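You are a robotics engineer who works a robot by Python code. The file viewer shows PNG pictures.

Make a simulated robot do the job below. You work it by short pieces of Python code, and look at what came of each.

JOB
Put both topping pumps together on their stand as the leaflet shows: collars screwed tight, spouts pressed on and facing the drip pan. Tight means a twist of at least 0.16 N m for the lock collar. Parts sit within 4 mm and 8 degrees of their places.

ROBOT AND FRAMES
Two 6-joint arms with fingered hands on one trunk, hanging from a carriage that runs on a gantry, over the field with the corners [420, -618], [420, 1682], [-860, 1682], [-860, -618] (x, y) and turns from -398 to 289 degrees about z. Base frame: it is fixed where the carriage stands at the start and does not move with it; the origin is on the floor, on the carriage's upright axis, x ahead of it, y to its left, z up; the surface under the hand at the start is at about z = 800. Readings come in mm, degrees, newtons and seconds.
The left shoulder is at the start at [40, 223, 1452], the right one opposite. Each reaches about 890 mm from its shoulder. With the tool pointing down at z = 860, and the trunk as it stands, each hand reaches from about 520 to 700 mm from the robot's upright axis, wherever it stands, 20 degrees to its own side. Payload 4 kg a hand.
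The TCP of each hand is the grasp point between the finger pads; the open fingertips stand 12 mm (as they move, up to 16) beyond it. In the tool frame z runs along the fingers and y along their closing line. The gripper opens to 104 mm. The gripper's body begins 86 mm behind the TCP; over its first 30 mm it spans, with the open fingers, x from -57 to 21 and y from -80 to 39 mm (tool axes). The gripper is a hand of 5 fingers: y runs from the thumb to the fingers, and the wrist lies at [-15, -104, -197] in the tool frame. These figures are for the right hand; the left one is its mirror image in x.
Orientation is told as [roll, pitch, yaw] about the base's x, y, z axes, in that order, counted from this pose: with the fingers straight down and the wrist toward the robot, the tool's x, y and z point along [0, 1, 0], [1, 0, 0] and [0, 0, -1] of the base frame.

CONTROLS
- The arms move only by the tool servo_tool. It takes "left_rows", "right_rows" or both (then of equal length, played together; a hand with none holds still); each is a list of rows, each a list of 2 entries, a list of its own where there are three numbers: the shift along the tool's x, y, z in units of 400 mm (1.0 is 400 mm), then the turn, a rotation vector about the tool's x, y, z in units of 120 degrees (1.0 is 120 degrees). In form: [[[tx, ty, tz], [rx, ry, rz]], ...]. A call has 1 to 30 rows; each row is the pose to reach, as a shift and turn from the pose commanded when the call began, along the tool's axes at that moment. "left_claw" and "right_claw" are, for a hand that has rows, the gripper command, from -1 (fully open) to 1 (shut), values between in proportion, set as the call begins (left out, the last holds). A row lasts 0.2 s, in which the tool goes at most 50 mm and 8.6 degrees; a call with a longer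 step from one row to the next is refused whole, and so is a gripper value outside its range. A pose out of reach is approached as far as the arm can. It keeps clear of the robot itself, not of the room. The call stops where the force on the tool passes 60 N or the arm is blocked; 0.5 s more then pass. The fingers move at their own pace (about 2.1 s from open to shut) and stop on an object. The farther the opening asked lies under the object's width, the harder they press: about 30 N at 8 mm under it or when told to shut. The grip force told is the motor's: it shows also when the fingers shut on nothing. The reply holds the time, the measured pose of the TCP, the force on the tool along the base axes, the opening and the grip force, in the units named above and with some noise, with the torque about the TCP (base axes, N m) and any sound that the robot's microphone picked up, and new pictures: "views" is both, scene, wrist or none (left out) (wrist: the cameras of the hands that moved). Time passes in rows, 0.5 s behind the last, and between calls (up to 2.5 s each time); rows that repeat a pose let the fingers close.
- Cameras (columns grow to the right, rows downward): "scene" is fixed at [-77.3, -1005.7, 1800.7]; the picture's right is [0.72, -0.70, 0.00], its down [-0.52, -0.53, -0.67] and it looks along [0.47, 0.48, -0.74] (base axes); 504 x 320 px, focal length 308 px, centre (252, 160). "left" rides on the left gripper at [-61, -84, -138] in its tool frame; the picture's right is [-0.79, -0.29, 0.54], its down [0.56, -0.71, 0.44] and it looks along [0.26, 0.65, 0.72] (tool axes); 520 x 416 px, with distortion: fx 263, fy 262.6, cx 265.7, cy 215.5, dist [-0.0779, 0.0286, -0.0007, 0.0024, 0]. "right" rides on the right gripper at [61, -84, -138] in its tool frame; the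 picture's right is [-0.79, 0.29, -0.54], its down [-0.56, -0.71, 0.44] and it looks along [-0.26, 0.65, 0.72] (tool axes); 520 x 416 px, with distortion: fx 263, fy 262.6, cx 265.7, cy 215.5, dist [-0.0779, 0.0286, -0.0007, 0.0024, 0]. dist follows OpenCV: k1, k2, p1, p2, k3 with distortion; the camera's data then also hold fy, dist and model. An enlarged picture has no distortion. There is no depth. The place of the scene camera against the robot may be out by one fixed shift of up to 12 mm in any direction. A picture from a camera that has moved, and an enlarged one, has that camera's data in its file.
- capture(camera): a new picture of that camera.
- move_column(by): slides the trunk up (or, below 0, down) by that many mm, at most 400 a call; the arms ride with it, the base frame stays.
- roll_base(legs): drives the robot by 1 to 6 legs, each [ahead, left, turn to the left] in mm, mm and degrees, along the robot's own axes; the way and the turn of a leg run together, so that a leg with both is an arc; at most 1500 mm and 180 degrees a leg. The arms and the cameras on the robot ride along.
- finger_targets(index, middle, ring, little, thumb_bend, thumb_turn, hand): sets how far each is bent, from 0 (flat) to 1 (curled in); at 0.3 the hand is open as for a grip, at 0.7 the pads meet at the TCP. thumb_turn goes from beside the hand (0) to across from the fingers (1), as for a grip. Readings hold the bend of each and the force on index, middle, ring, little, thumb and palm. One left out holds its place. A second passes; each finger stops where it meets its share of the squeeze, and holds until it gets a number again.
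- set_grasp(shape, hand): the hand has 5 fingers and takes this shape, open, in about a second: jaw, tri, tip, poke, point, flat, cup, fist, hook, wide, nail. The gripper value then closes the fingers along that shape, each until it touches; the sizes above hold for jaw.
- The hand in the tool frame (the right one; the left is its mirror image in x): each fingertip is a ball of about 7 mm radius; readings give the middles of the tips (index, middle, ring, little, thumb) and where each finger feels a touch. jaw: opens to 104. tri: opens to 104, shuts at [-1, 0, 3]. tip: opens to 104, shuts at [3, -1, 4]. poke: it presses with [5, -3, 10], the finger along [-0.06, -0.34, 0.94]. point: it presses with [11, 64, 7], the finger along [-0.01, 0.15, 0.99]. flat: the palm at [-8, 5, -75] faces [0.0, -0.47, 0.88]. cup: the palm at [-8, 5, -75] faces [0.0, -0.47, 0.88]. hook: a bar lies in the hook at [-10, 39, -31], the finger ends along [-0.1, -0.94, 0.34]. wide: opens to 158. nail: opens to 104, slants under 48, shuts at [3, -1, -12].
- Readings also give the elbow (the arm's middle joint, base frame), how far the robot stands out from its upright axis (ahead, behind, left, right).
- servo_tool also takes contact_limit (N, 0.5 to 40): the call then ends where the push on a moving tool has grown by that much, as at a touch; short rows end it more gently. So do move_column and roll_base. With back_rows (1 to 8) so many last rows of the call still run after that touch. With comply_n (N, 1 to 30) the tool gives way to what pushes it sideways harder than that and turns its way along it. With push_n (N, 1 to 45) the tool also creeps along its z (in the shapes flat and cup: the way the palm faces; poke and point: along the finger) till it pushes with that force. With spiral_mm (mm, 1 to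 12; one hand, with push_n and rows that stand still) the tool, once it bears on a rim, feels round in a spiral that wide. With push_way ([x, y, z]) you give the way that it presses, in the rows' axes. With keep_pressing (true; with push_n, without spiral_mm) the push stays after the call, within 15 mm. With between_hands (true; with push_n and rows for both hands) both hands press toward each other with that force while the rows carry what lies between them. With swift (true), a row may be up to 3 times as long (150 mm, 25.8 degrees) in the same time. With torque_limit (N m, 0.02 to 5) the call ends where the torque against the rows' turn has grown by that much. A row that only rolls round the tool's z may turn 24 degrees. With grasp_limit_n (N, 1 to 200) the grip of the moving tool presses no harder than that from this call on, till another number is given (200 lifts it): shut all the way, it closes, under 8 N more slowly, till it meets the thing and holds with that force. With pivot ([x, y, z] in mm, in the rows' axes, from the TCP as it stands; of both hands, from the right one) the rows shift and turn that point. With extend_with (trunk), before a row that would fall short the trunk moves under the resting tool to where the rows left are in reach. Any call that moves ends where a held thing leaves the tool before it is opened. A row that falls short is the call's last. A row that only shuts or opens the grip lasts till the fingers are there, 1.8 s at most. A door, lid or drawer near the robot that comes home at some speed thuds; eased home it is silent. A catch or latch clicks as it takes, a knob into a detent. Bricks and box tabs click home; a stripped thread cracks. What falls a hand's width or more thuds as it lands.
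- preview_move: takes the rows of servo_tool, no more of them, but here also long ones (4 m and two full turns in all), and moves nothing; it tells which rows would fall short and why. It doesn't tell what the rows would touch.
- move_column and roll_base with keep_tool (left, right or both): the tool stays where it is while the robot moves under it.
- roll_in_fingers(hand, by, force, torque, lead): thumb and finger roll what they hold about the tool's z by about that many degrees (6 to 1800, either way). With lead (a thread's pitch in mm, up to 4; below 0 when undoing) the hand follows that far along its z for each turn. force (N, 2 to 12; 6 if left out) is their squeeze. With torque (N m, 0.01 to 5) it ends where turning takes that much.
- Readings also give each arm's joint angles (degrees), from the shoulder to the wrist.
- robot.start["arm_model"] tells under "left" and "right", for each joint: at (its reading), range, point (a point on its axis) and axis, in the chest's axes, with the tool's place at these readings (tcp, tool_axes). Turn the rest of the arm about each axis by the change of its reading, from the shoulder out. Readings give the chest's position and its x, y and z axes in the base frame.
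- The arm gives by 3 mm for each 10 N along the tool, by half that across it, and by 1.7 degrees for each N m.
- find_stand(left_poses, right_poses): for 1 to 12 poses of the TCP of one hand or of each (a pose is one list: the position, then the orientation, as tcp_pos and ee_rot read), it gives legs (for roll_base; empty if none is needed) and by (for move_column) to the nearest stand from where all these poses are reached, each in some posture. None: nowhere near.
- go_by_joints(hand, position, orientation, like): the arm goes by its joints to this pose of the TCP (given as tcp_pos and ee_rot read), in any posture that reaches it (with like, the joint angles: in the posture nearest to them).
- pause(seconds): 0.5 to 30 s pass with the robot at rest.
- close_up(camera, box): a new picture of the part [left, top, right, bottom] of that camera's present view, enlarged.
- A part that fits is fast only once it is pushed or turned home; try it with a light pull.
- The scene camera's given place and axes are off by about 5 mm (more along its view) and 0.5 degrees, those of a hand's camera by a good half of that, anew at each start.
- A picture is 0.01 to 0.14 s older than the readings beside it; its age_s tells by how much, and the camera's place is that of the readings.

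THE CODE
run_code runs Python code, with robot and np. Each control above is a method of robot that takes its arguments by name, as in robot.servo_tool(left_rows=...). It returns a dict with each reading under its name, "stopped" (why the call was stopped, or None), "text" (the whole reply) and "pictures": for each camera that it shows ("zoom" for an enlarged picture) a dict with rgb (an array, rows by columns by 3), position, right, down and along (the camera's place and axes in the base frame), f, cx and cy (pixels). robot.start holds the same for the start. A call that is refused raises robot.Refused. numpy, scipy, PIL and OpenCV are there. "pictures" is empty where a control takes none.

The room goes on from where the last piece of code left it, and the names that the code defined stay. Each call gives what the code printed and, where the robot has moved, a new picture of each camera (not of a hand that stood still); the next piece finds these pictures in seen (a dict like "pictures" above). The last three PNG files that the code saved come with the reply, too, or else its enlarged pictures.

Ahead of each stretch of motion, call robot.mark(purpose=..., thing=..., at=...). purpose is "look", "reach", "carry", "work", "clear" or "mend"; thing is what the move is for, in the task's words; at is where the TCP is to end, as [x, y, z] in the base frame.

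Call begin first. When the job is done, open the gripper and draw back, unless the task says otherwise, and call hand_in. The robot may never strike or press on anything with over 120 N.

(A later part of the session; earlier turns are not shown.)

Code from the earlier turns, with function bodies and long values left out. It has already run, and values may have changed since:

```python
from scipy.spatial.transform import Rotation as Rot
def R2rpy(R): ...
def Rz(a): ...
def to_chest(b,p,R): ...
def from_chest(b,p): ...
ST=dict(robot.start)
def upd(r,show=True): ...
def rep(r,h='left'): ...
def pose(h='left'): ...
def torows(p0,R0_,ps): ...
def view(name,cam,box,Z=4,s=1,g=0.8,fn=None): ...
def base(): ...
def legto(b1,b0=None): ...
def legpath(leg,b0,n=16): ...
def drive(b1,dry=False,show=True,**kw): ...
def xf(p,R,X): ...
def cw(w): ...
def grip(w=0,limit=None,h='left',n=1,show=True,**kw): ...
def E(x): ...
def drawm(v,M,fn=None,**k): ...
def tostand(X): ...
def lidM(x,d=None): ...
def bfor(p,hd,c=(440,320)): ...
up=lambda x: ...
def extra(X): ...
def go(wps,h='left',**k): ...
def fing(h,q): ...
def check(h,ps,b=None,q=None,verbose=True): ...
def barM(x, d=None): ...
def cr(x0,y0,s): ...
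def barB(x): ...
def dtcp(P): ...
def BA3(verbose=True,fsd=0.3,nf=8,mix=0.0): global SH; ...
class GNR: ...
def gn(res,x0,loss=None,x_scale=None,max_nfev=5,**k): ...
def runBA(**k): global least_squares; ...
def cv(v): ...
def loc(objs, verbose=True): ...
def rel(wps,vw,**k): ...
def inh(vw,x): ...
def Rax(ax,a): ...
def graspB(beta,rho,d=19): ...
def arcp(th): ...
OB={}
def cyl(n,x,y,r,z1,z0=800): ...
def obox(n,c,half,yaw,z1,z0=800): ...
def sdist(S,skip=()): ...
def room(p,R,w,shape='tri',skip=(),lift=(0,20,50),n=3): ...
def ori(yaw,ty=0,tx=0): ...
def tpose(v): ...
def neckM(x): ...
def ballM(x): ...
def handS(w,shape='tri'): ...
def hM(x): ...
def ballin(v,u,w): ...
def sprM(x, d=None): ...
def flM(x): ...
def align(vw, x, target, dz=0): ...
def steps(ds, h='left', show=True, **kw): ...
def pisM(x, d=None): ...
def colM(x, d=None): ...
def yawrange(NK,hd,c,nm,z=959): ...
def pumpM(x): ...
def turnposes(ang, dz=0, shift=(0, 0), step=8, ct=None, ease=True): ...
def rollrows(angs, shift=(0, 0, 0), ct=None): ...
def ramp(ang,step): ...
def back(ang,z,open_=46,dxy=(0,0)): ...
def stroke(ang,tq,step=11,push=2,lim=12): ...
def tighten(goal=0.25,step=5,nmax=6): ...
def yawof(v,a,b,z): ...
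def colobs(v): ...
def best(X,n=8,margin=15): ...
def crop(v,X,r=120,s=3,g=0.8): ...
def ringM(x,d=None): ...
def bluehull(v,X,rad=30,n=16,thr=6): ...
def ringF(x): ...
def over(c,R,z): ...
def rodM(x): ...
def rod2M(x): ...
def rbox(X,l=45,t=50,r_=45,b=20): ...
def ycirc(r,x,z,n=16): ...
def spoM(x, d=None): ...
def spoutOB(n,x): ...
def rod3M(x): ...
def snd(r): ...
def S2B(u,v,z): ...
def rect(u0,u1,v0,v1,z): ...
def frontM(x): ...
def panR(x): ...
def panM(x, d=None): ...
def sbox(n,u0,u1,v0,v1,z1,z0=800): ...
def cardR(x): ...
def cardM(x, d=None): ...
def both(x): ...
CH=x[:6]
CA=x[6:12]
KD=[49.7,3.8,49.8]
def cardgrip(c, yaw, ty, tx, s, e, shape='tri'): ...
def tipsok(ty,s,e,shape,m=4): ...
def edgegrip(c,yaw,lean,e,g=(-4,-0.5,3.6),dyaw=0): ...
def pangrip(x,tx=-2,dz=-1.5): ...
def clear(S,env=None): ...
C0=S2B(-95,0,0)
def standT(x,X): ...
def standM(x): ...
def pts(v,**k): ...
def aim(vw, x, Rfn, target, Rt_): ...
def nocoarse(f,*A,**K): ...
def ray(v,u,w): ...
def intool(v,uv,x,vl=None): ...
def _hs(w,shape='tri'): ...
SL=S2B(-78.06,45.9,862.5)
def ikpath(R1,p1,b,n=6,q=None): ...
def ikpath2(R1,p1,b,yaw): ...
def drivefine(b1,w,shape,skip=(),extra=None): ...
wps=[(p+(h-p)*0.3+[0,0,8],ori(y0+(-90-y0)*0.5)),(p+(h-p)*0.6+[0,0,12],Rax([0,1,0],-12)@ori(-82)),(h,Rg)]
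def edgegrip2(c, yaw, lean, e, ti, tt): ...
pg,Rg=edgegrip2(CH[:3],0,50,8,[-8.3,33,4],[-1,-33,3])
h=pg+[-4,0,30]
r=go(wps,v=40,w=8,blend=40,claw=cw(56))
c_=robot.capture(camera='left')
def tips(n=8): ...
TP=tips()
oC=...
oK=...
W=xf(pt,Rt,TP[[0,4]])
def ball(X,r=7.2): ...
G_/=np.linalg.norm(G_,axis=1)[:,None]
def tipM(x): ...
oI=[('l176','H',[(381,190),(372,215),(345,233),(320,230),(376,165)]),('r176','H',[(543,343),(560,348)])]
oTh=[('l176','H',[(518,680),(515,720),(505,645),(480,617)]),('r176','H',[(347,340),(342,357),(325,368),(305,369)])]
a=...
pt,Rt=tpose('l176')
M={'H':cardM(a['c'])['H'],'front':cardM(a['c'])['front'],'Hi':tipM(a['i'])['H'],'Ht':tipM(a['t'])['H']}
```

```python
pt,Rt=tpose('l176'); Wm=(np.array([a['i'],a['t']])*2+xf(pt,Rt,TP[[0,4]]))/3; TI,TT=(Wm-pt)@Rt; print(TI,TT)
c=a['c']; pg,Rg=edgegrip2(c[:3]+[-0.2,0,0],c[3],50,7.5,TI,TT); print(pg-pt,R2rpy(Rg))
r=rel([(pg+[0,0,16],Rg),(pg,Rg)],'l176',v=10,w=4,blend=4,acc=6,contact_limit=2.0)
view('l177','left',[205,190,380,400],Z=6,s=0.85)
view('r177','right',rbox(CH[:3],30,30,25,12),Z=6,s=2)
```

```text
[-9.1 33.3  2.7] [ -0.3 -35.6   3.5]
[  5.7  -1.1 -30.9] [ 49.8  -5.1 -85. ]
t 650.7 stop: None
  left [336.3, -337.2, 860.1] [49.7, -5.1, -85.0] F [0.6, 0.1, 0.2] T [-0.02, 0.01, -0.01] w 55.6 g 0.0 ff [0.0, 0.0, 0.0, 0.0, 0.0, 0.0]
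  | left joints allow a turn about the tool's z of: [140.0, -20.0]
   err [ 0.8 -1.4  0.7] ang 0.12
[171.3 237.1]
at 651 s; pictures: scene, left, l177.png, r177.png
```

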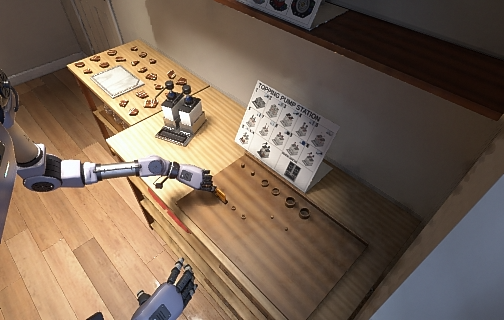

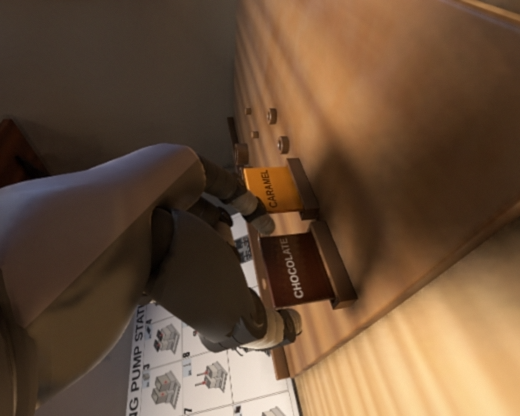

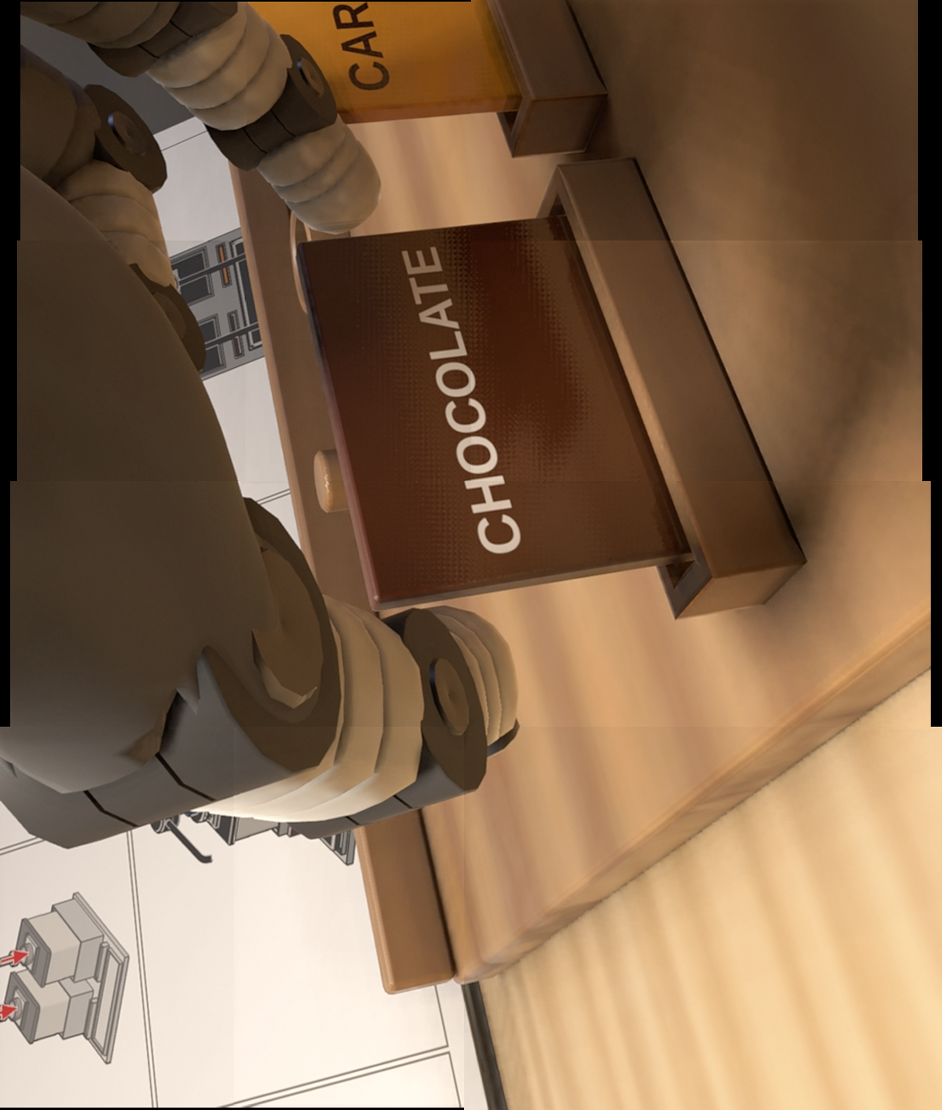

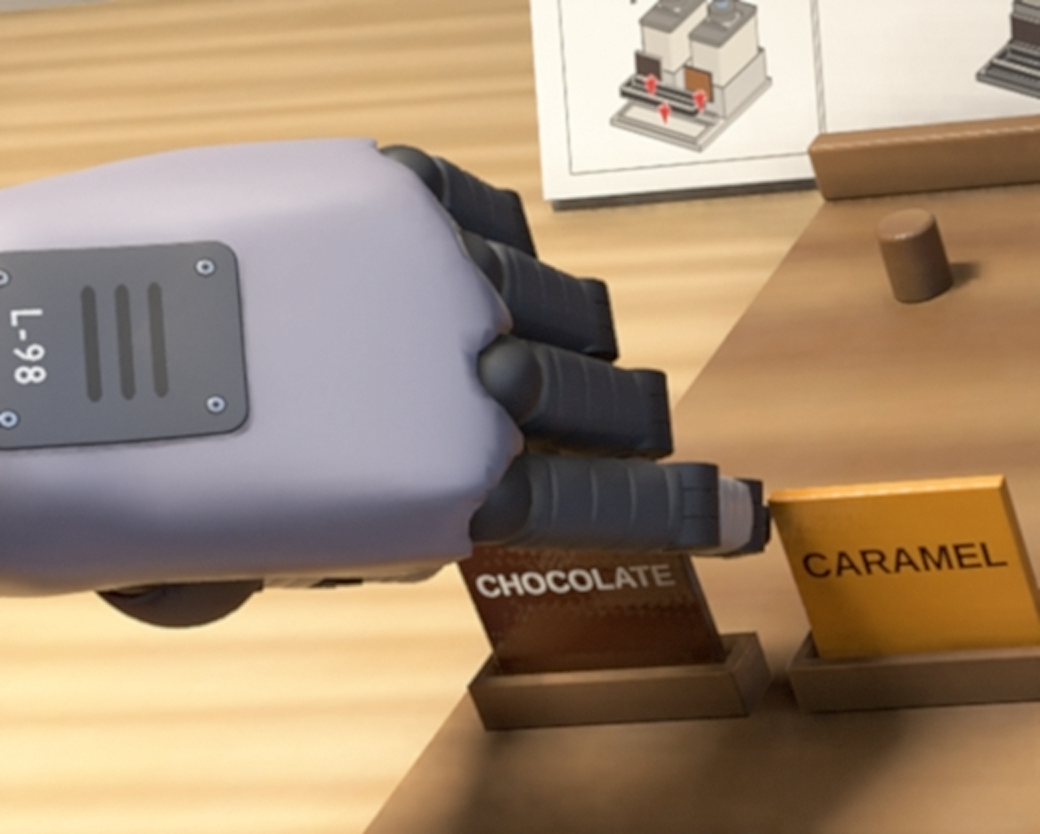

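```python
oC=pts('l177',tbr=(296,249),tfr=(301,242),tfl=(381,603),tbl=(373,610))+[('l177','H',[(440,227),(560,217),(520,587),(680,560)])]+[('r177','H',[(497,668),(723,655),(461,565),(694,558)])]
a2=loc({'c':dict(fn=cardM,x=c,obs=oC,sd=[1,1,0.5,0.4,.2,1.5])})
pt,Rt=tpose('l177'); Wn=xf(pt,Rt,np.array([TI,TT])); print(np.round((Wn-a2['c'][:3])@cardR(a2['c']),1)); print(np.round((xf(pt,Rt,np.array(ST['left_fingertips'])[[0,4]])-a2['c'][:3])@cardR(a2['c']),1))
```

```text
big res c l177 Ptbr [0.3 1.1]
c [335.55, -336.11, 861.57, -0.23, 0.17, 0.8] sd [0.71, 0.59, 0.44, 0.35, 0.17, 0.81]
[[ -0.2 -35.   -6.8]
 [ -0.2  34.4  -7. ]]
[[  0.6 -35.5  -7.8]
 [  0.4  33.6  -7. ]]
at 651 s; pictures: none, as the robot has not moved
```

```python
r=grip(0,limit=6,n=5); print(r['left_fingertips'])
view('l178','left',[205,190,380,400],Z=6,s=0.6)
assert 40<r['left_gripper_width']<52
robot.mark(purpose='carry',thing='chocolate card',at=[417,78,862])
del OB['choc']
p,R=pose()
r=steps([[0,0,z] for z in [3,8,14,21,28,33]]+[[-3,0,36]]); print(r['left_fingertips'])
view('l179','left',[205,190,380,400],Z=6,s=0.85)
view('r179','right',rbox(CH[:3],30,35,25,12),Z=6,s=2)
```

```text
t 652.6 stop: None
  left [336.3, -337.1, 860.2] [49.8, -5.2, -85.2] F [0.7, -0.6, 0.6] T [0.01, -0.03, -0.05] w 45.4 g 5.9 ff [5.6, 0.0, 0.1, 0.0, 5.7, 0.1]
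  | left_touch: [[-7.1, 24.5, 4.1], -, -, -, [0.0, -25.7, 2.7]]
  | left joints allow a turn about the tool's z of: [140.0, -20.0]
[[-8.0, 29.1, 4.1], [10.1, -3.3, -56.6], [27.7, -4.9, -65.2], [42.9, -8.3, -69.8], [1.5, -30.3, 3.0]]
t 654.3 stop: None
  left [331.3, -335.9, 895.4] [49.7, -5.2, -85.2] F [-0.3, 0.1, 0.6] T [-0.02, -0.01, -0.01] w 44.8 g 6.2 ff [5.4, 0.0, 0.0, 0.0, 5.4, 0.0]
  | left_touch: [[-7.4, 23.7, 4.1], -, -, -, [-0.6, -26.2, 3.0]]
  | left joints allow a turn about the tool's z of: [130.0, -40.0]
[[-8.0, 29.1, 4.1], [10.1, -3.2, -58.0], [26.7, -4.9, -66.0], [43.6, -6.9, -70.7], [-0.4, -31.4, 2.6]]
[171.4 237. ]
at 654 s; pictures: scene, left, l178.png, l179.png, r179.png
```

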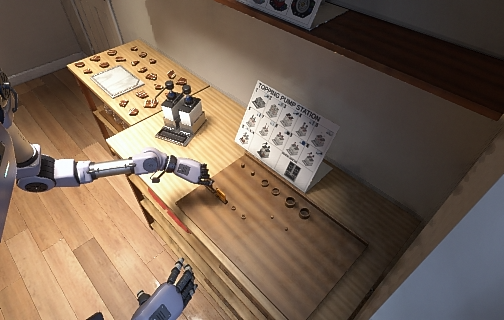

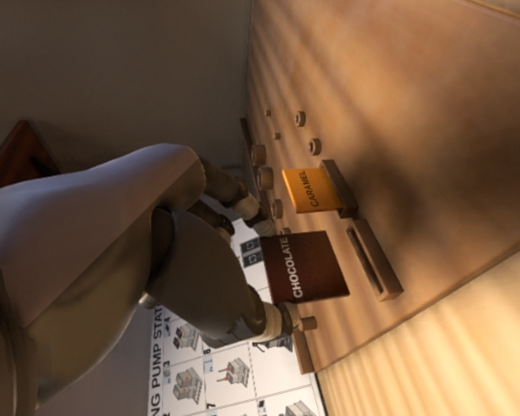

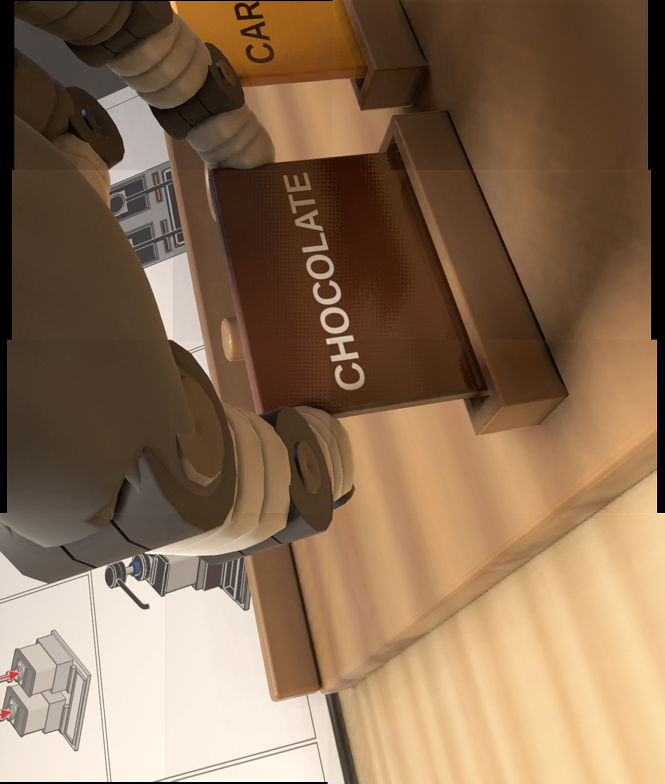

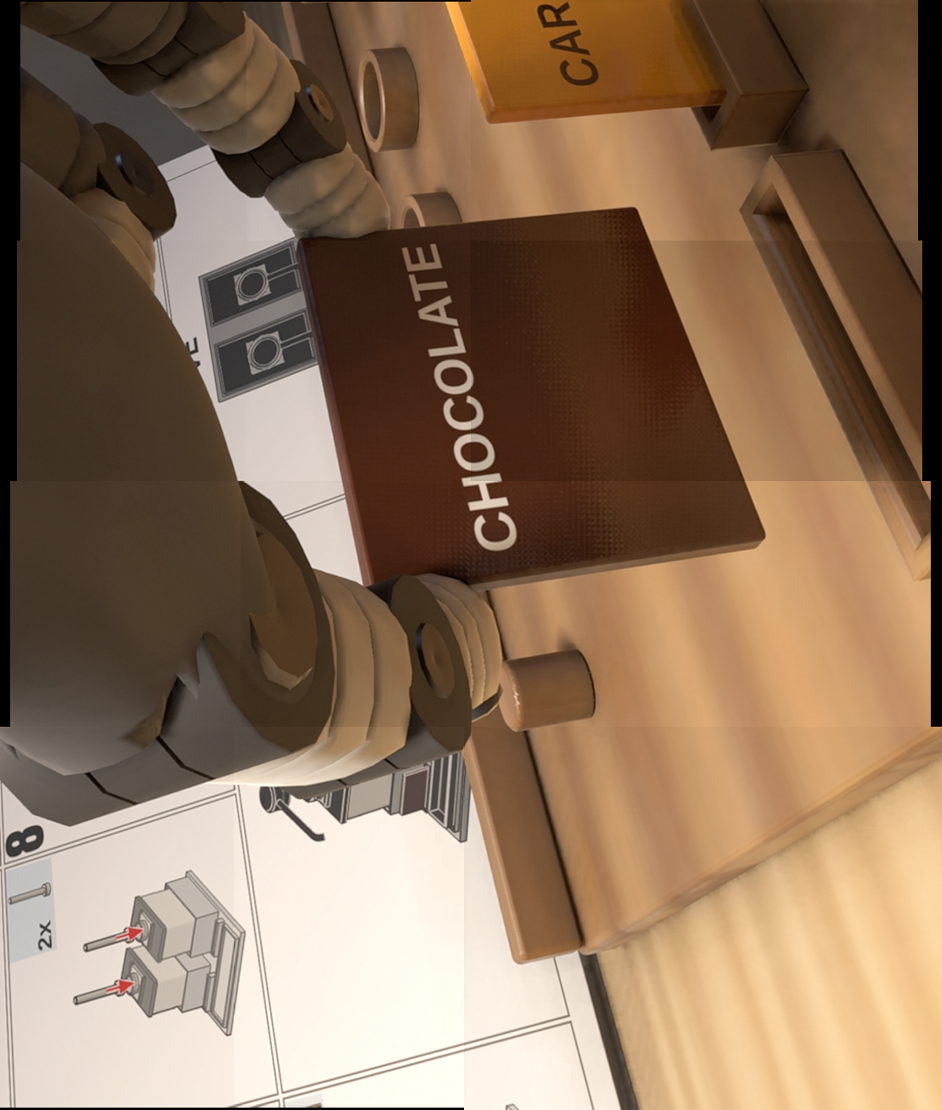

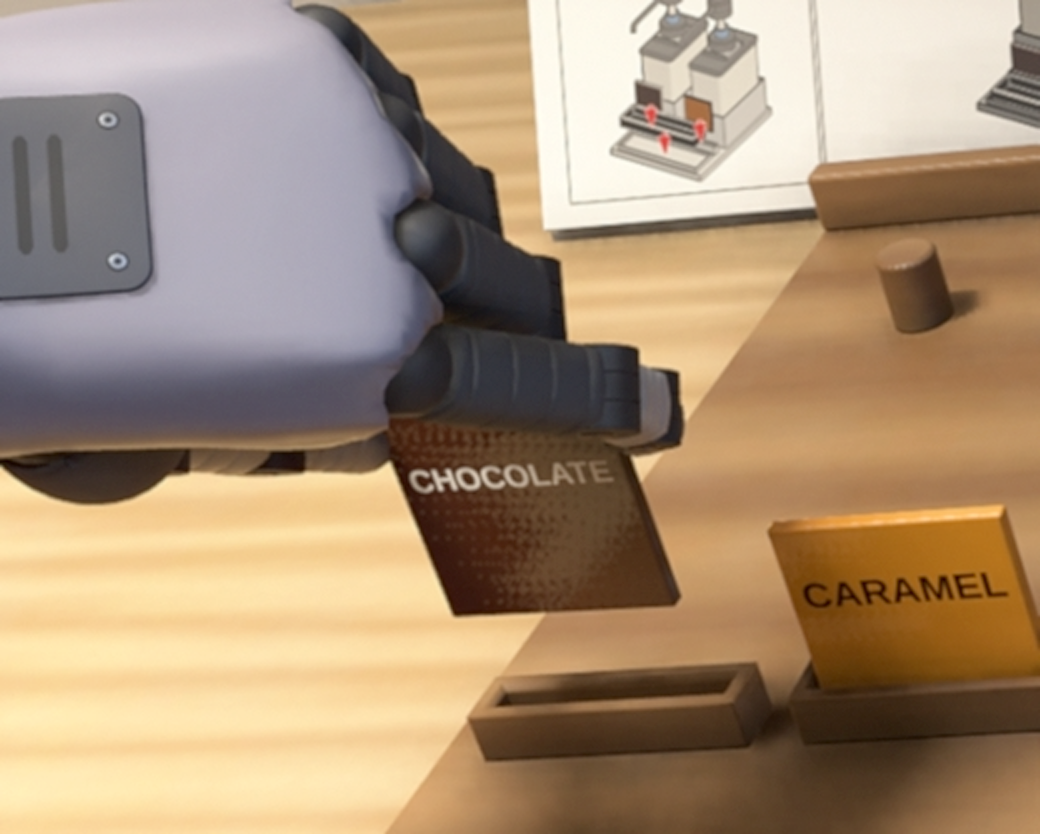

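```python
oC=pts('l179',tfr=(301,238),bfr=(637,207),bfl=(766,540),bbl=(757,547))+[('l179','H',[(298,247),(330,420),(360,580),(480,588),(450,225),(700,370)])]+pts('r179',bfl=(454,617),bfr=(676,606),bbr=(680,597))+[('r179','H',[(395,462),(632,455),(560,611)])]
a2=loc({'c':dict(fn=lambda x:cardM(x[:6],x[6:]),x=np.r_[331,-335,897,0,0,0,KD],obs=oC,sd=[5,5,5,3,3,5,.3,.2,2])}); x=a2['c']; KD=list(x[6:])
pt,Rt=tpose('l179'); IH=(Rt.T@(x[:3]-pt),Rt.T@cardR(x)); print(IH[0])
b0=base(); p,R=pose(); crel=Rz(-b0[2])@(p-np.r_[b0[:2],0]); print(crel)
b2=bfor(S2B(-78-42,46,0),b0[2]+22.6-x[3],crel[:2]); print(b2)
bs=legpath(legto(b2),b0); c_=to_chest(b0,p,R)
for b in bs[::max(1,len(bs)//12)]+[bs[-1]]: q=from_chest(b,c_[0]); print(np.round(tostand(q)[0]),room(q,Rz(b[2])@c_[1],47,'tip',lift=(0,),n=2))
nocoarse(drive,b2,dry=True)
```

```text
c [331.92, -336.25, 897.82, -0.93, 0.78, 0.49, 49.4, 3.6, 49.58] sd [1.16, 0.71, 0.7, 0.62, 0.3, 0.66, 0.26, 0.21, 0.46]
[ 1.  -0.1 -1.2]
[476.9 320.9 895.4]
[-109.2 -244.7   -1.7 1453. ]
[-315. -303.  895.] [(23.7, 'car'), (57.7, 'chH')]
[-298. -283.  895.] [(41.4, 'car'), (57.7, 'chH')]
[-281. -262.  895.] [(58.2, 'chH'), (61.8, 'car')]
[-265. -240.  895.] [(61.8, 'chH'), (84.3, 'car')]
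[-249. -218.  895.] [(74.0, 'chH'), (106.7, 'car')]
[-234. -196.  895.] [(90.0, 'chH'), (130.3, 'car')]
[-220. -173.  895.] [(109.1, 'chH'), (114.5, 'plate')]
[-206. -150.  895.] [(96.3, 'panS'), (97.3, 'plate')]
[-193. -127.  895.] [(78.9, 'panS'), (85.0, 'plate')]
[-181. -103.  895.] [(67.4, 'panS'), (78.9, 'plate')]
[-169.  -79.  895.] [(61.5, 'panS'), (73.4, 'tubeR')]
[-158.  -55.  895.] [(57.2, 'panS'), (60.0, 'tubeR')]
[-147.  -30.  895.] [(50.0, 'tubeR'), (53.5, 'panS')]
[-137.   -5.  895.] [(46.8, 'tubeR'), (51.4, 'panS')]
[-128.   20.  895.] [(43.5, 'tubeL'), (51.1, 'panS')]
[-120.   46.  895.] [(30.2, 'tubeL'), (51.1, 'panS')]
[-120.   46.  895.] [(30.2, 'tubeL'), (51.1, 'panS')]
leg [ 83.3 204.2  23.5] {'left': (77.0, 'table', 19), 'right': (200.0, 'sill', 13)} ymin -422 tcp max x 381 end [377.2  61.5 895.4]
at 654 s; pictures: none, as the robot has not moved
```

```python
nocoarse(drive,b2,show=False); rep(ST); print(base(),tostand(pose()[0]))
view('l180','left',[235,205,440,400],Z=6,s=0.8)
view('r180','right',rbox(SL-[0,0,10],55,45,45,25),Z=6,s=1.8)
view('s180','scene',[120,75,215,150],Z=6,s=1.4,g=0.7)
```

```text
leg [ 83.3 204.2  23.5] {'left': (77.0, 'table', 19), 'right': (200.0, 'sill', 13)} ymin -422 tcp max x 381 end [377.2  61.5 895.4]
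t 656.3 stop: None
  left [374.8, 70.7, 896.7] [49.8, -5.0, -61.2] F [-0.2, 0.3, -0.4] T [0.02, 0.0, -0.01] w 44.8 g 5.8 ff [5.5, 0.0, 0.1, 0.1, 5.4, 0.0]
  | left_touch: [[-7.1, 23.6, 3.9], -, -, -, [-0.1, -26.5, 2.5]]
[-111.1 -239.6   -1.3 1451.6] [[-118.7   55.4  896.7]]
[182.3 231.1]
at 656 s; pictures: scene, right, left, l180.png, r180.png, s180.png
```

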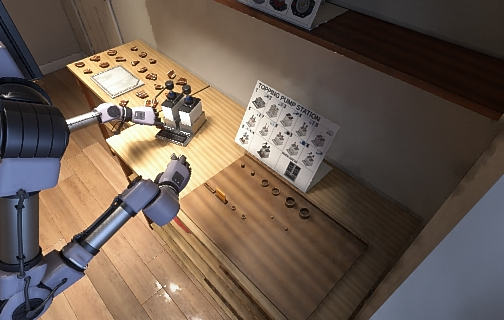

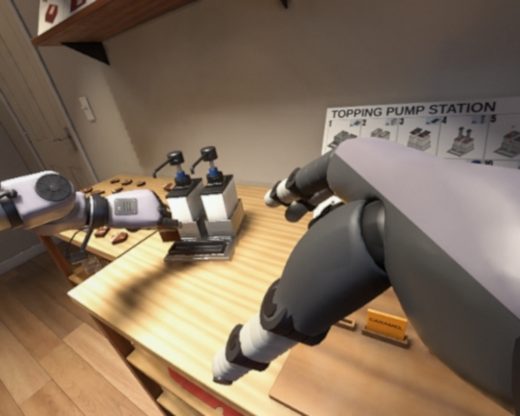

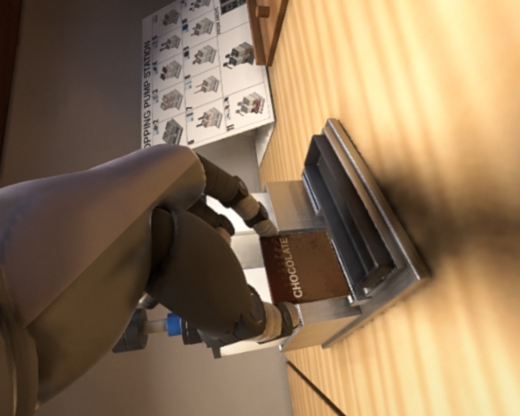

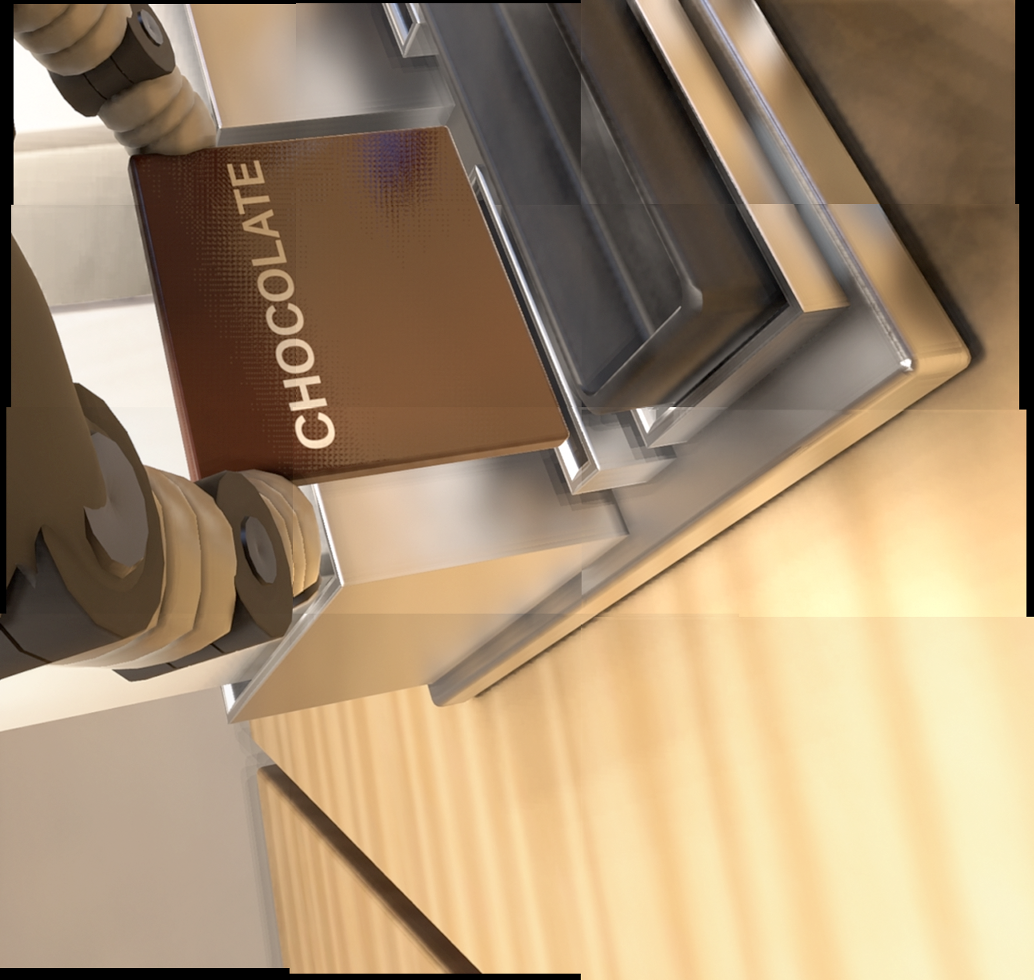

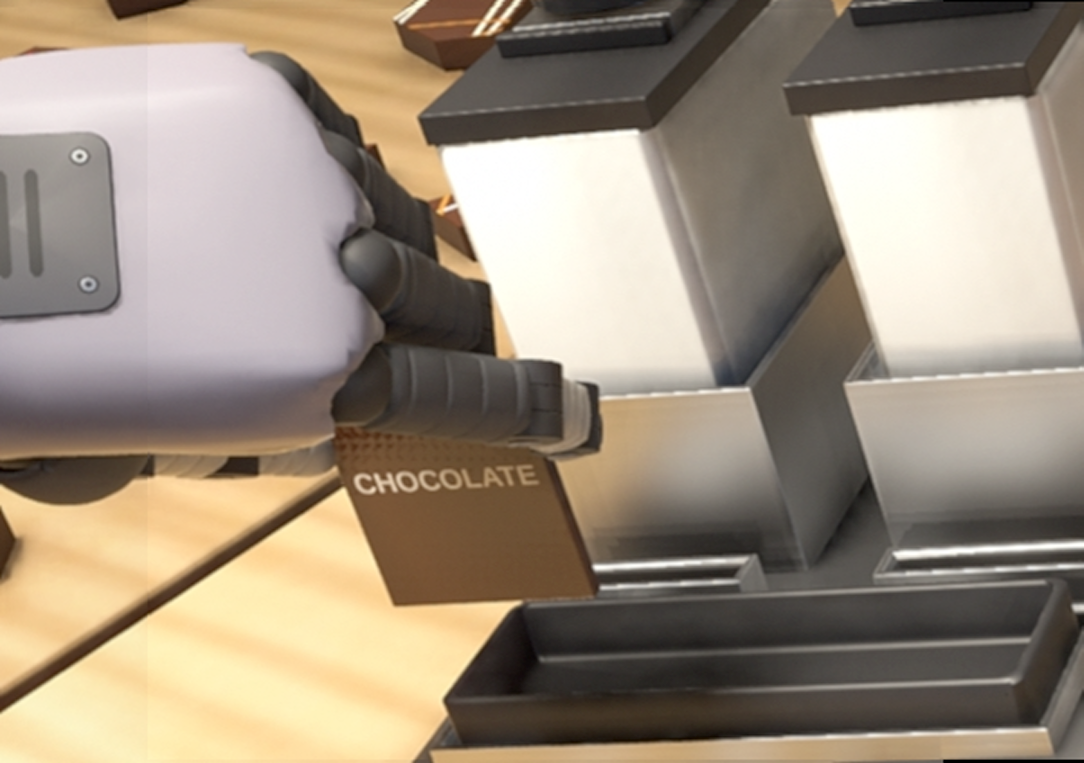

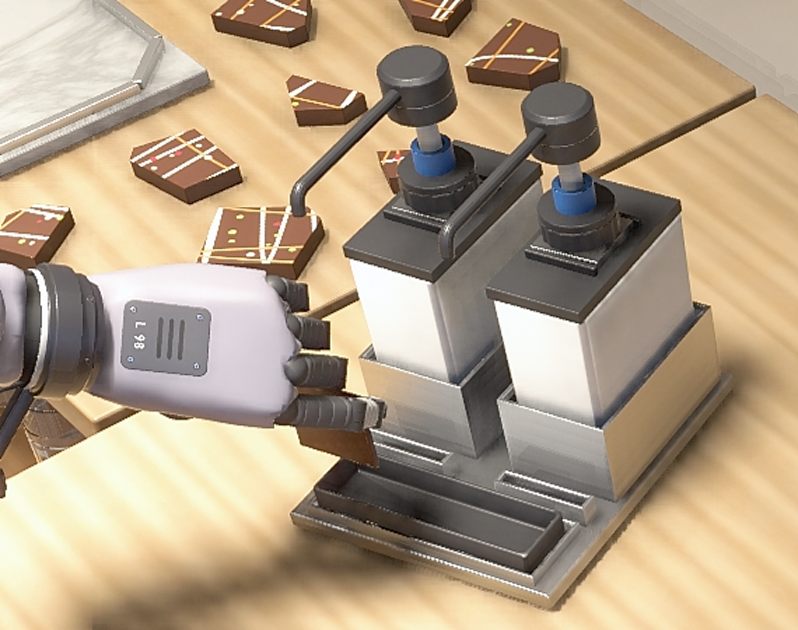

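```python
oC=pts('l180',tfr=(134,155),bfr=(449,126),bfl=(569,437),bbl=(560,446))+[('l180','H',[(130,163),(160,325),(189,476),(300,483),(300,139),(508,282)])]+pts('r180',bfl=(393,606),bfr=(594,598),bbr=(599,589))+[('r180','H',[(340,476),(558,463),(490,602)])]
oT=pts('l180',Lbl=(573,494),Lfl=(600,468),Rbl=(404,57),Pfl=(803,311),Pfl0=(847,305),Pbl=(647,447),wLfl=(343,586),wLfl0=(629,533),wRfl=(218,128))+pts('r180',wLfr=(750,387),wRfl=(845,384),wLfr0=(805,565),Lbr=(758,555),Lfr=(739,582),Rfl=(875,578),Pfl=(433,750),Pfr=(1049,730))
p,R=pose()
a=loc({'c':dict(fn=cardM,x=np.r_[p+R@IH[0],23,0.8,0.5],obs=oC),'st':dict(fn=standM,x=[0,0,0,0],obs=oT,sd=[2,2,1,1])})
M={'H':cardM(a['c'])['H'],'front':cardM(a['c'])['front'],**{k:v for k,v in standM(a['st']).items() if k[0]!='P'}}
drawm('l180',M,'a.png',crop=[100,0,900,620],s=1.3); drawm('r180',M,'b.png',crop=[300,350,1084,763],s=1.4)
tg=standT(a['st'],S2B(-78.06,45.87,812.6+KD[2]))[0]; Rn=cardR([0,0,0,22.6+a['st'][3],0,0])
pF,RF=aim('l180',a['c'],cardR,tg,Rn); print(pF,R2rpy(RF))
for dz in [28,17,0]: print(room(pF+[0,0,dz]-a['st'][:3],RF,47,'tip',lift=(0,),n=4))
```

```text
big res st l180 PwLfl0 [-1.1  0.1]
c [374.87, 70.42, 897.67, 23.49, 1.08, 0.02] sd [0.76, 0.66, 0.55, 0.57, 0.3, 0.6]
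st [0.11, 0.47, 0.16, -0.13] sd [0.7, 0.66, 0.58, 0.15]
[417.   78.  860.7] [ 49.8  -6.1 -62.2]
[(13.5, 'tubeL'), (15.5, 'jarL'), (17.2, 'wellL'), (18.1, 'lidL')]
[(10.7, 'wellL'), (15.0, 'lidL'), (15.5, 'jarL'), (23.9, 'tubeL')]
[(9.3, 'wellL'), (15.1, 'lidL'), (15.5, 'jarL'), (21.1, 'panS')]
at 656 s; pictures: a.png, b.png
```

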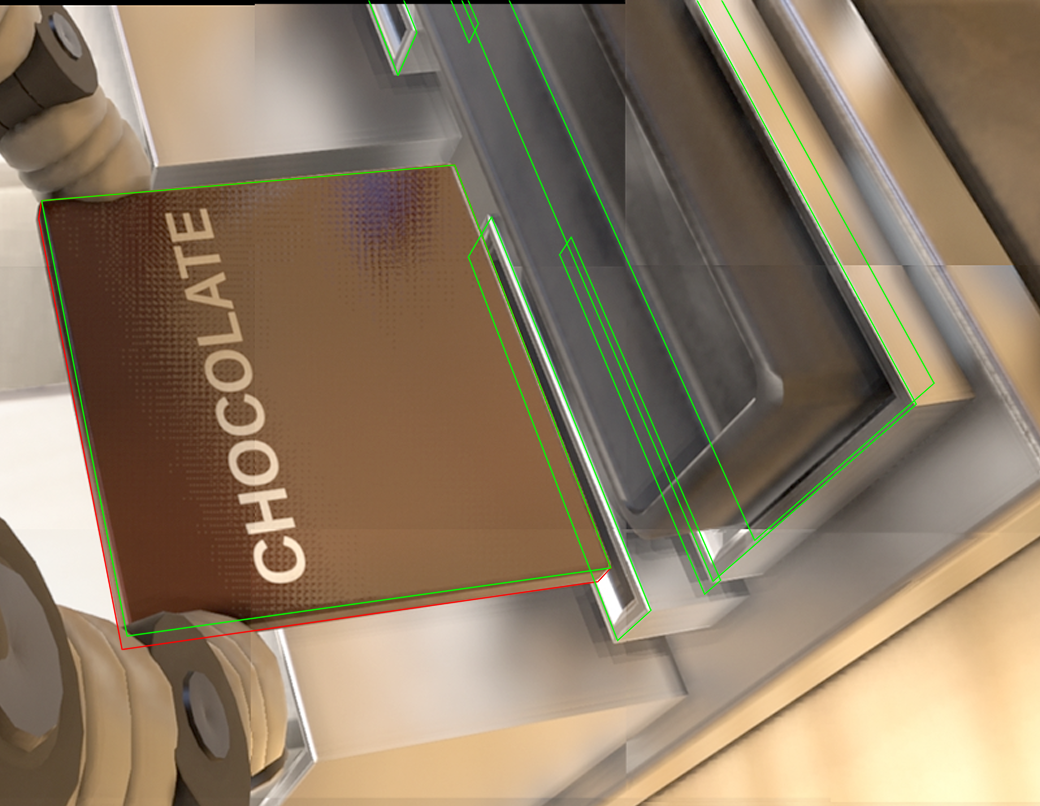

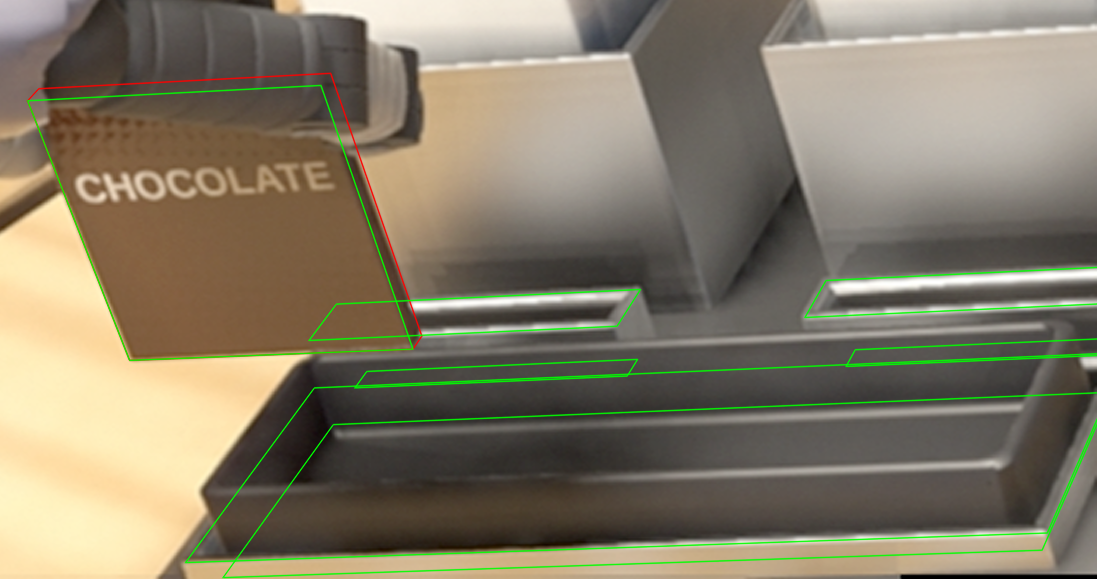

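```python
r=nocoarse(rel,[(pF+Rz(22.6)@[-8,0,26],RF),(pF+[0,0,17.5],RF)],'l180',v=14,w=4,blend=6,acc=6,contact_limit=2.0)
view('l181','left',[235,205,400,350],Z=6,s=1.0)
view('r181','right',rbox(SL-[0,0,15],30,30,30,22),Z=6,s=2)
```

```text
t 659.3 stop: None
  left [416.6, 77.0, 877.3] [49.6, -6.2, -62.3] F [0.0, 0.8, 0.2] T [0.02, 0.01, -0.02] w 44.9 g 6.8 ff [5.8, 0.0, 0.0, 0.0, 5.8, 0.0]
  | left_touch: [[-7.8, 24.4, 3.4], -, -, -, [-1.1, -25.3, 3.6]]
  | left joints allow a turn about the tool's z of: [130.0, -20.0]
   err [ 0.4 -1.2 -1.6] ang 0.19
[182.9 232.8]
at 659 s; pictures: scene, left, l181.png, r181.png
```

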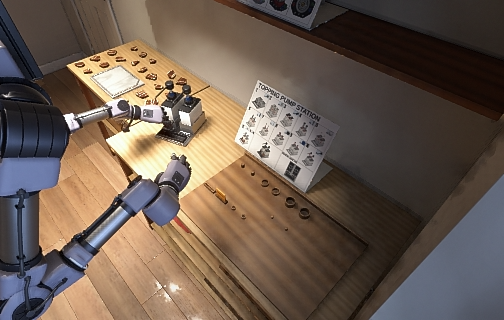

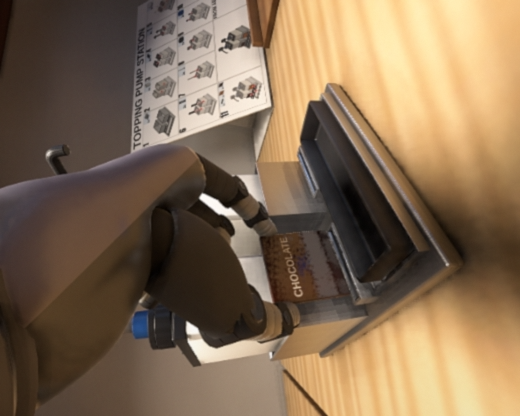

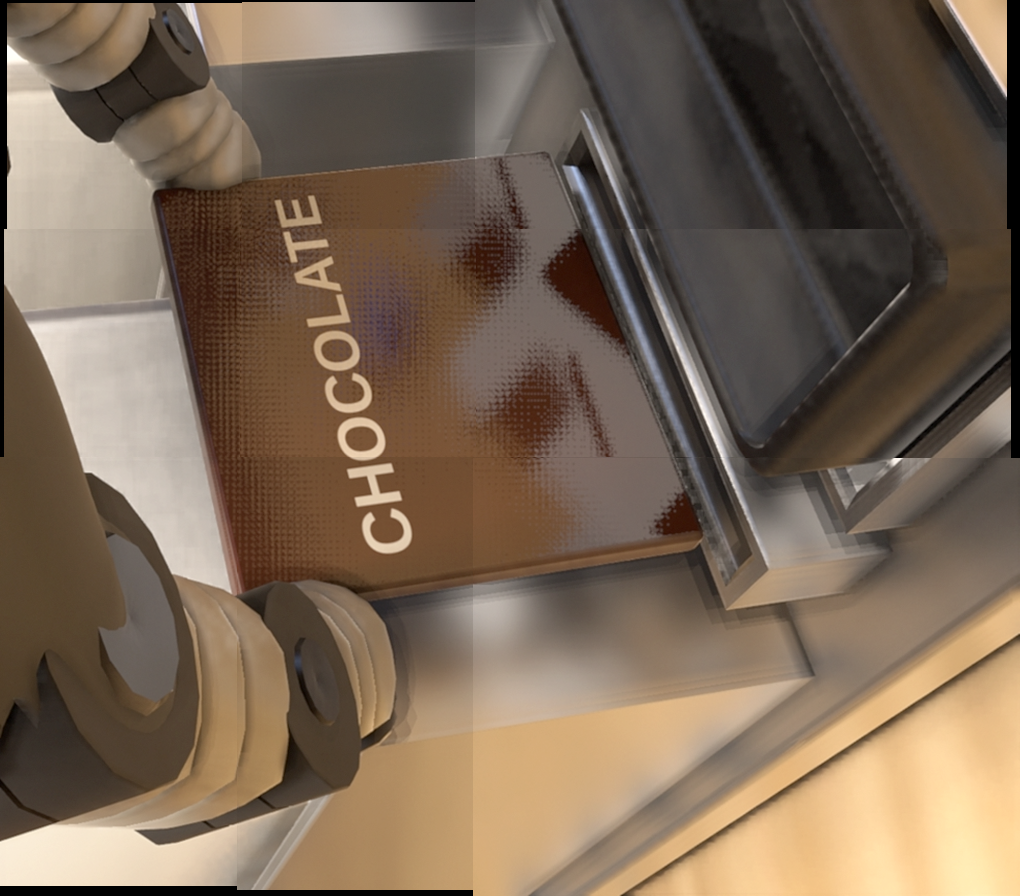

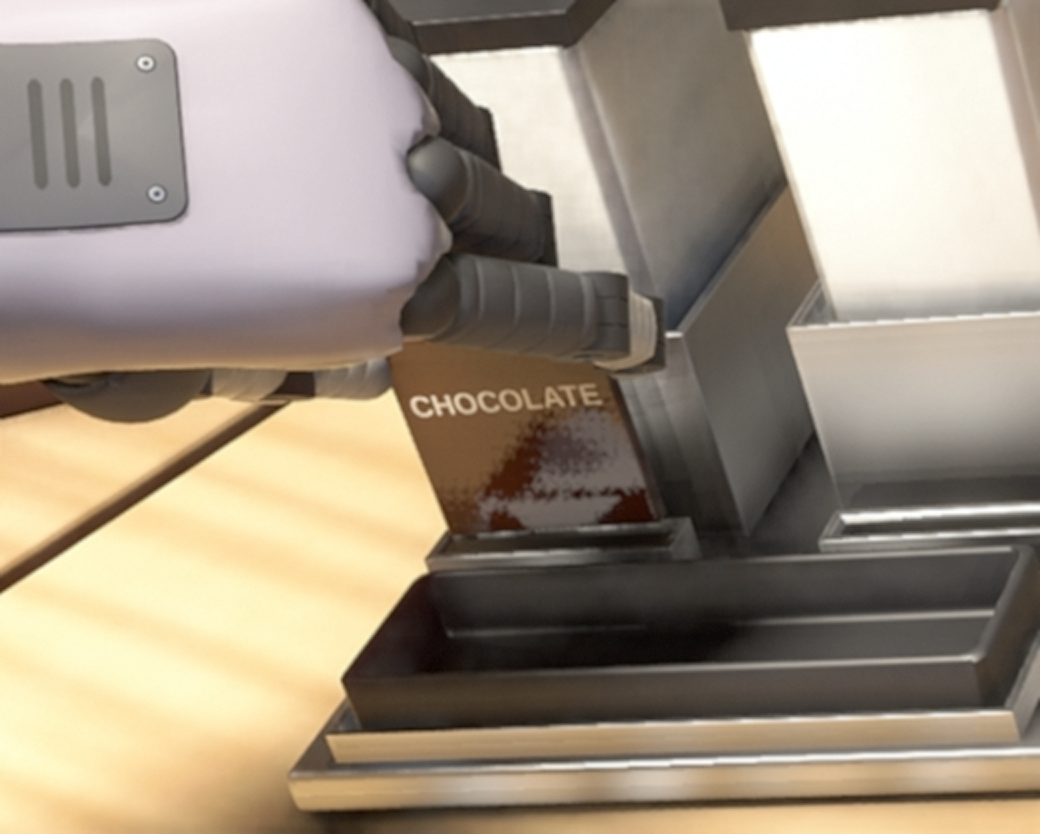

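```python
oC=pts('l181',tfr=(158,188),bfr=(550,152),bfl=(703,536),bbl=(694,548))+[('l181','H',[(153,198),(190,385),(232,590),(380,600),(350,171),(627,345)])]+pts('r181',bfl=(451,535),bfr=(659,522),bbr=(664,514))+[('r181','H',[(394,385),(615,385),(560,528)])]
oT=pts('l181',Lbl=(726,610),Lfl=(768,568),Lfr=(584,108),Lfl0=(890,549),Pbl=(845,532),wLfl0=(815,677))+pts('r181',wLfr=(682,333),wRfl=(787,329),wLfr0=(746,535),Lbr=(691,518),Lfr=(671,546),Lfl=(426,561),Lbl=(447,533),Rfl=(819,543),Pfl=(328,736),Pfr=(1012,711))
p,R=pose()
a=loc({'c':dict(fn=cardM,x=np.r_[p+R@IH[0],22.6,0,0],obs=oC),'st':dict(fn=standM,x=[0,0,0,0],obs=oT,sd=[2,2,1,1])})
M={'H':cardM(a['c'])['H'],'front':cardM(a['c'])['front'],'sL':standM(a['st'])['sL']}
drawm('l181',M,'a.png',crop=[450,60,920,700],s=1.5); drawm('r181',M,'b.png',crop=[360,330,760,600],s=2.4)
def bottom_in_stand(a):
    M=cardM(a['c']); B=np.array([(M['Pbfl']+M['Pbbl'])[0]/2,(M['Pbfr']+M['Pbbr'])[0]/2]); return tostand((B-C0-a['st'][:3])@Rz(a['st'][3])+C0)
Bs=bottom_in_stand(a); print(Bs,Bs.mean(0)-[-78.06,45.87,825.1])
```

```text
big res st l181 PwLfl0 [-1.2 -0.2]
c [416.15, 77.32, 878.46, 21.87, -0.98, -0.33] sd [0.82, 0.67, 0.58, 0.59, 0.3, 0.61]
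st [0.0, 0.19, -0.11, -0.03] sd [0.73, 0.65, 0.59, 0.18]
[[-77.5  69.3 828.6]
 [-78.1  19.9 829.4]] [ 0.2 -1.2  3.9]
at 659 s; pictures: a.png, b.png
```

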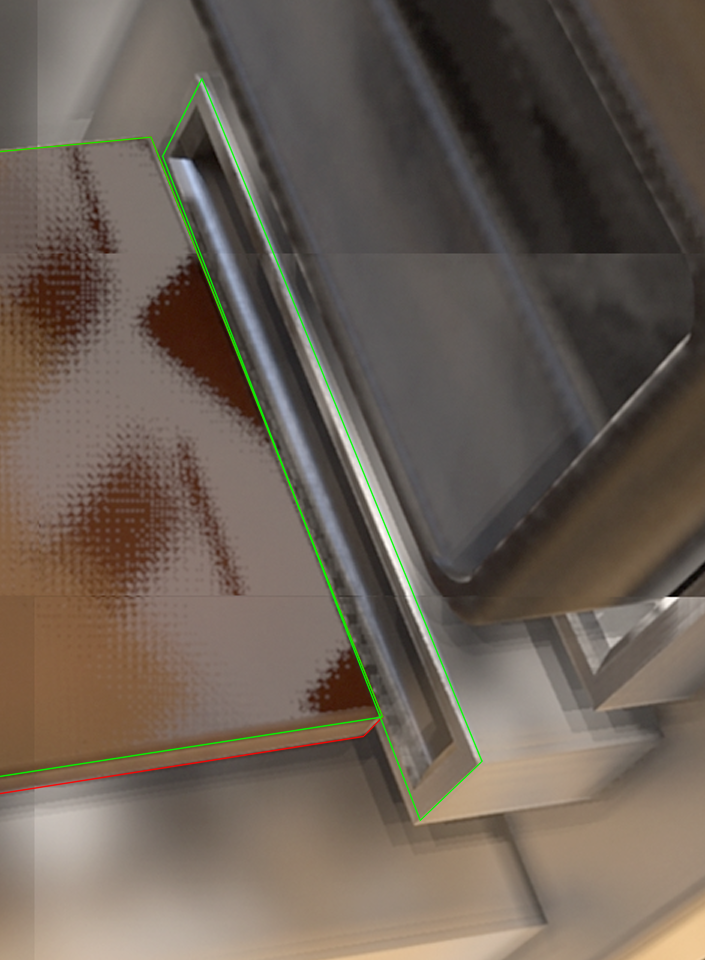

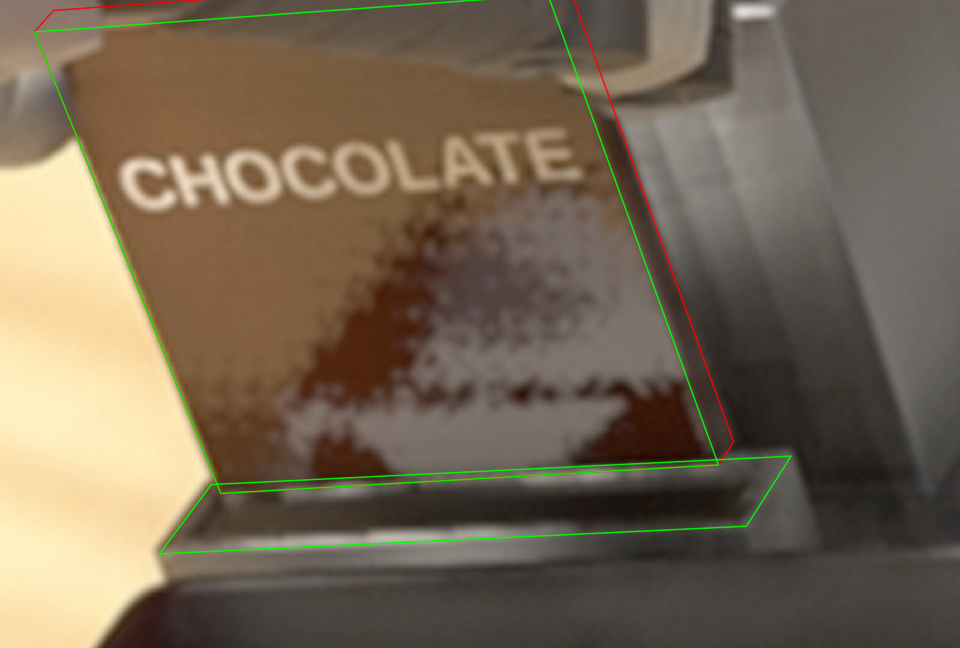

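```python
tg=standT(a['st'],S2B(-78.06,45.87,812.6+KD[2]))[0]; Rn=cardR([0,0,0,22.6+a['st'][3]-0.2,-0.2,0])
pF,RF=aim('l181',a['c'],cardR,tg,Rn); pt,Rt=tpose('l181'); d=pF-pt; Q=RF@Rt.T; print(d,d@Rz(22.6),np.degrees(Rot.from_matrix(Q).as_rotvec()))
p,R=pose()
ps=[(p+[d[0],d[1],-z],Q@R) for z in [0.8,2.5,4.5,6.5,9,11.5,13.5,15,16]]
r=upd(robot.servo_tool(left_rows=torows(p,R,ps),contact_limit=1.8)); print(p[2]-pose()[0][2])
view('l182','left',[235,205,400,350],Z=6,s=1.0)
view('r182','right',rbox(SL-[0,0,15],30,30,30,22),Z=6,s=2)
```

```text
[ -0.1   0.4 -16.4] [  0.    0.4 -16.4] [0.6 0.6 0.5]
t 661.3 stop: None
  left [415.9, 77.0, 863.0] [49.4, -5.4, -61.4] F [-0.2, 0.1, 0.0] T [0.01, 0.0, -0.01] w 44.9 g 6.0 ff [5.8, 0.0, 0.1, 0.0, 5.8, 0.0]
  | left_touch: [[-8.0, 23.7, 4.0], -, -, -, [-0.7, -24.5, 2.4]]
  | left joints allow a turn about the tool's z of: [140.0, -20.0]
14.299999999999955
[183.  232.8]
at 661 s; pictures: scene, left, l182.png, r182.png
```

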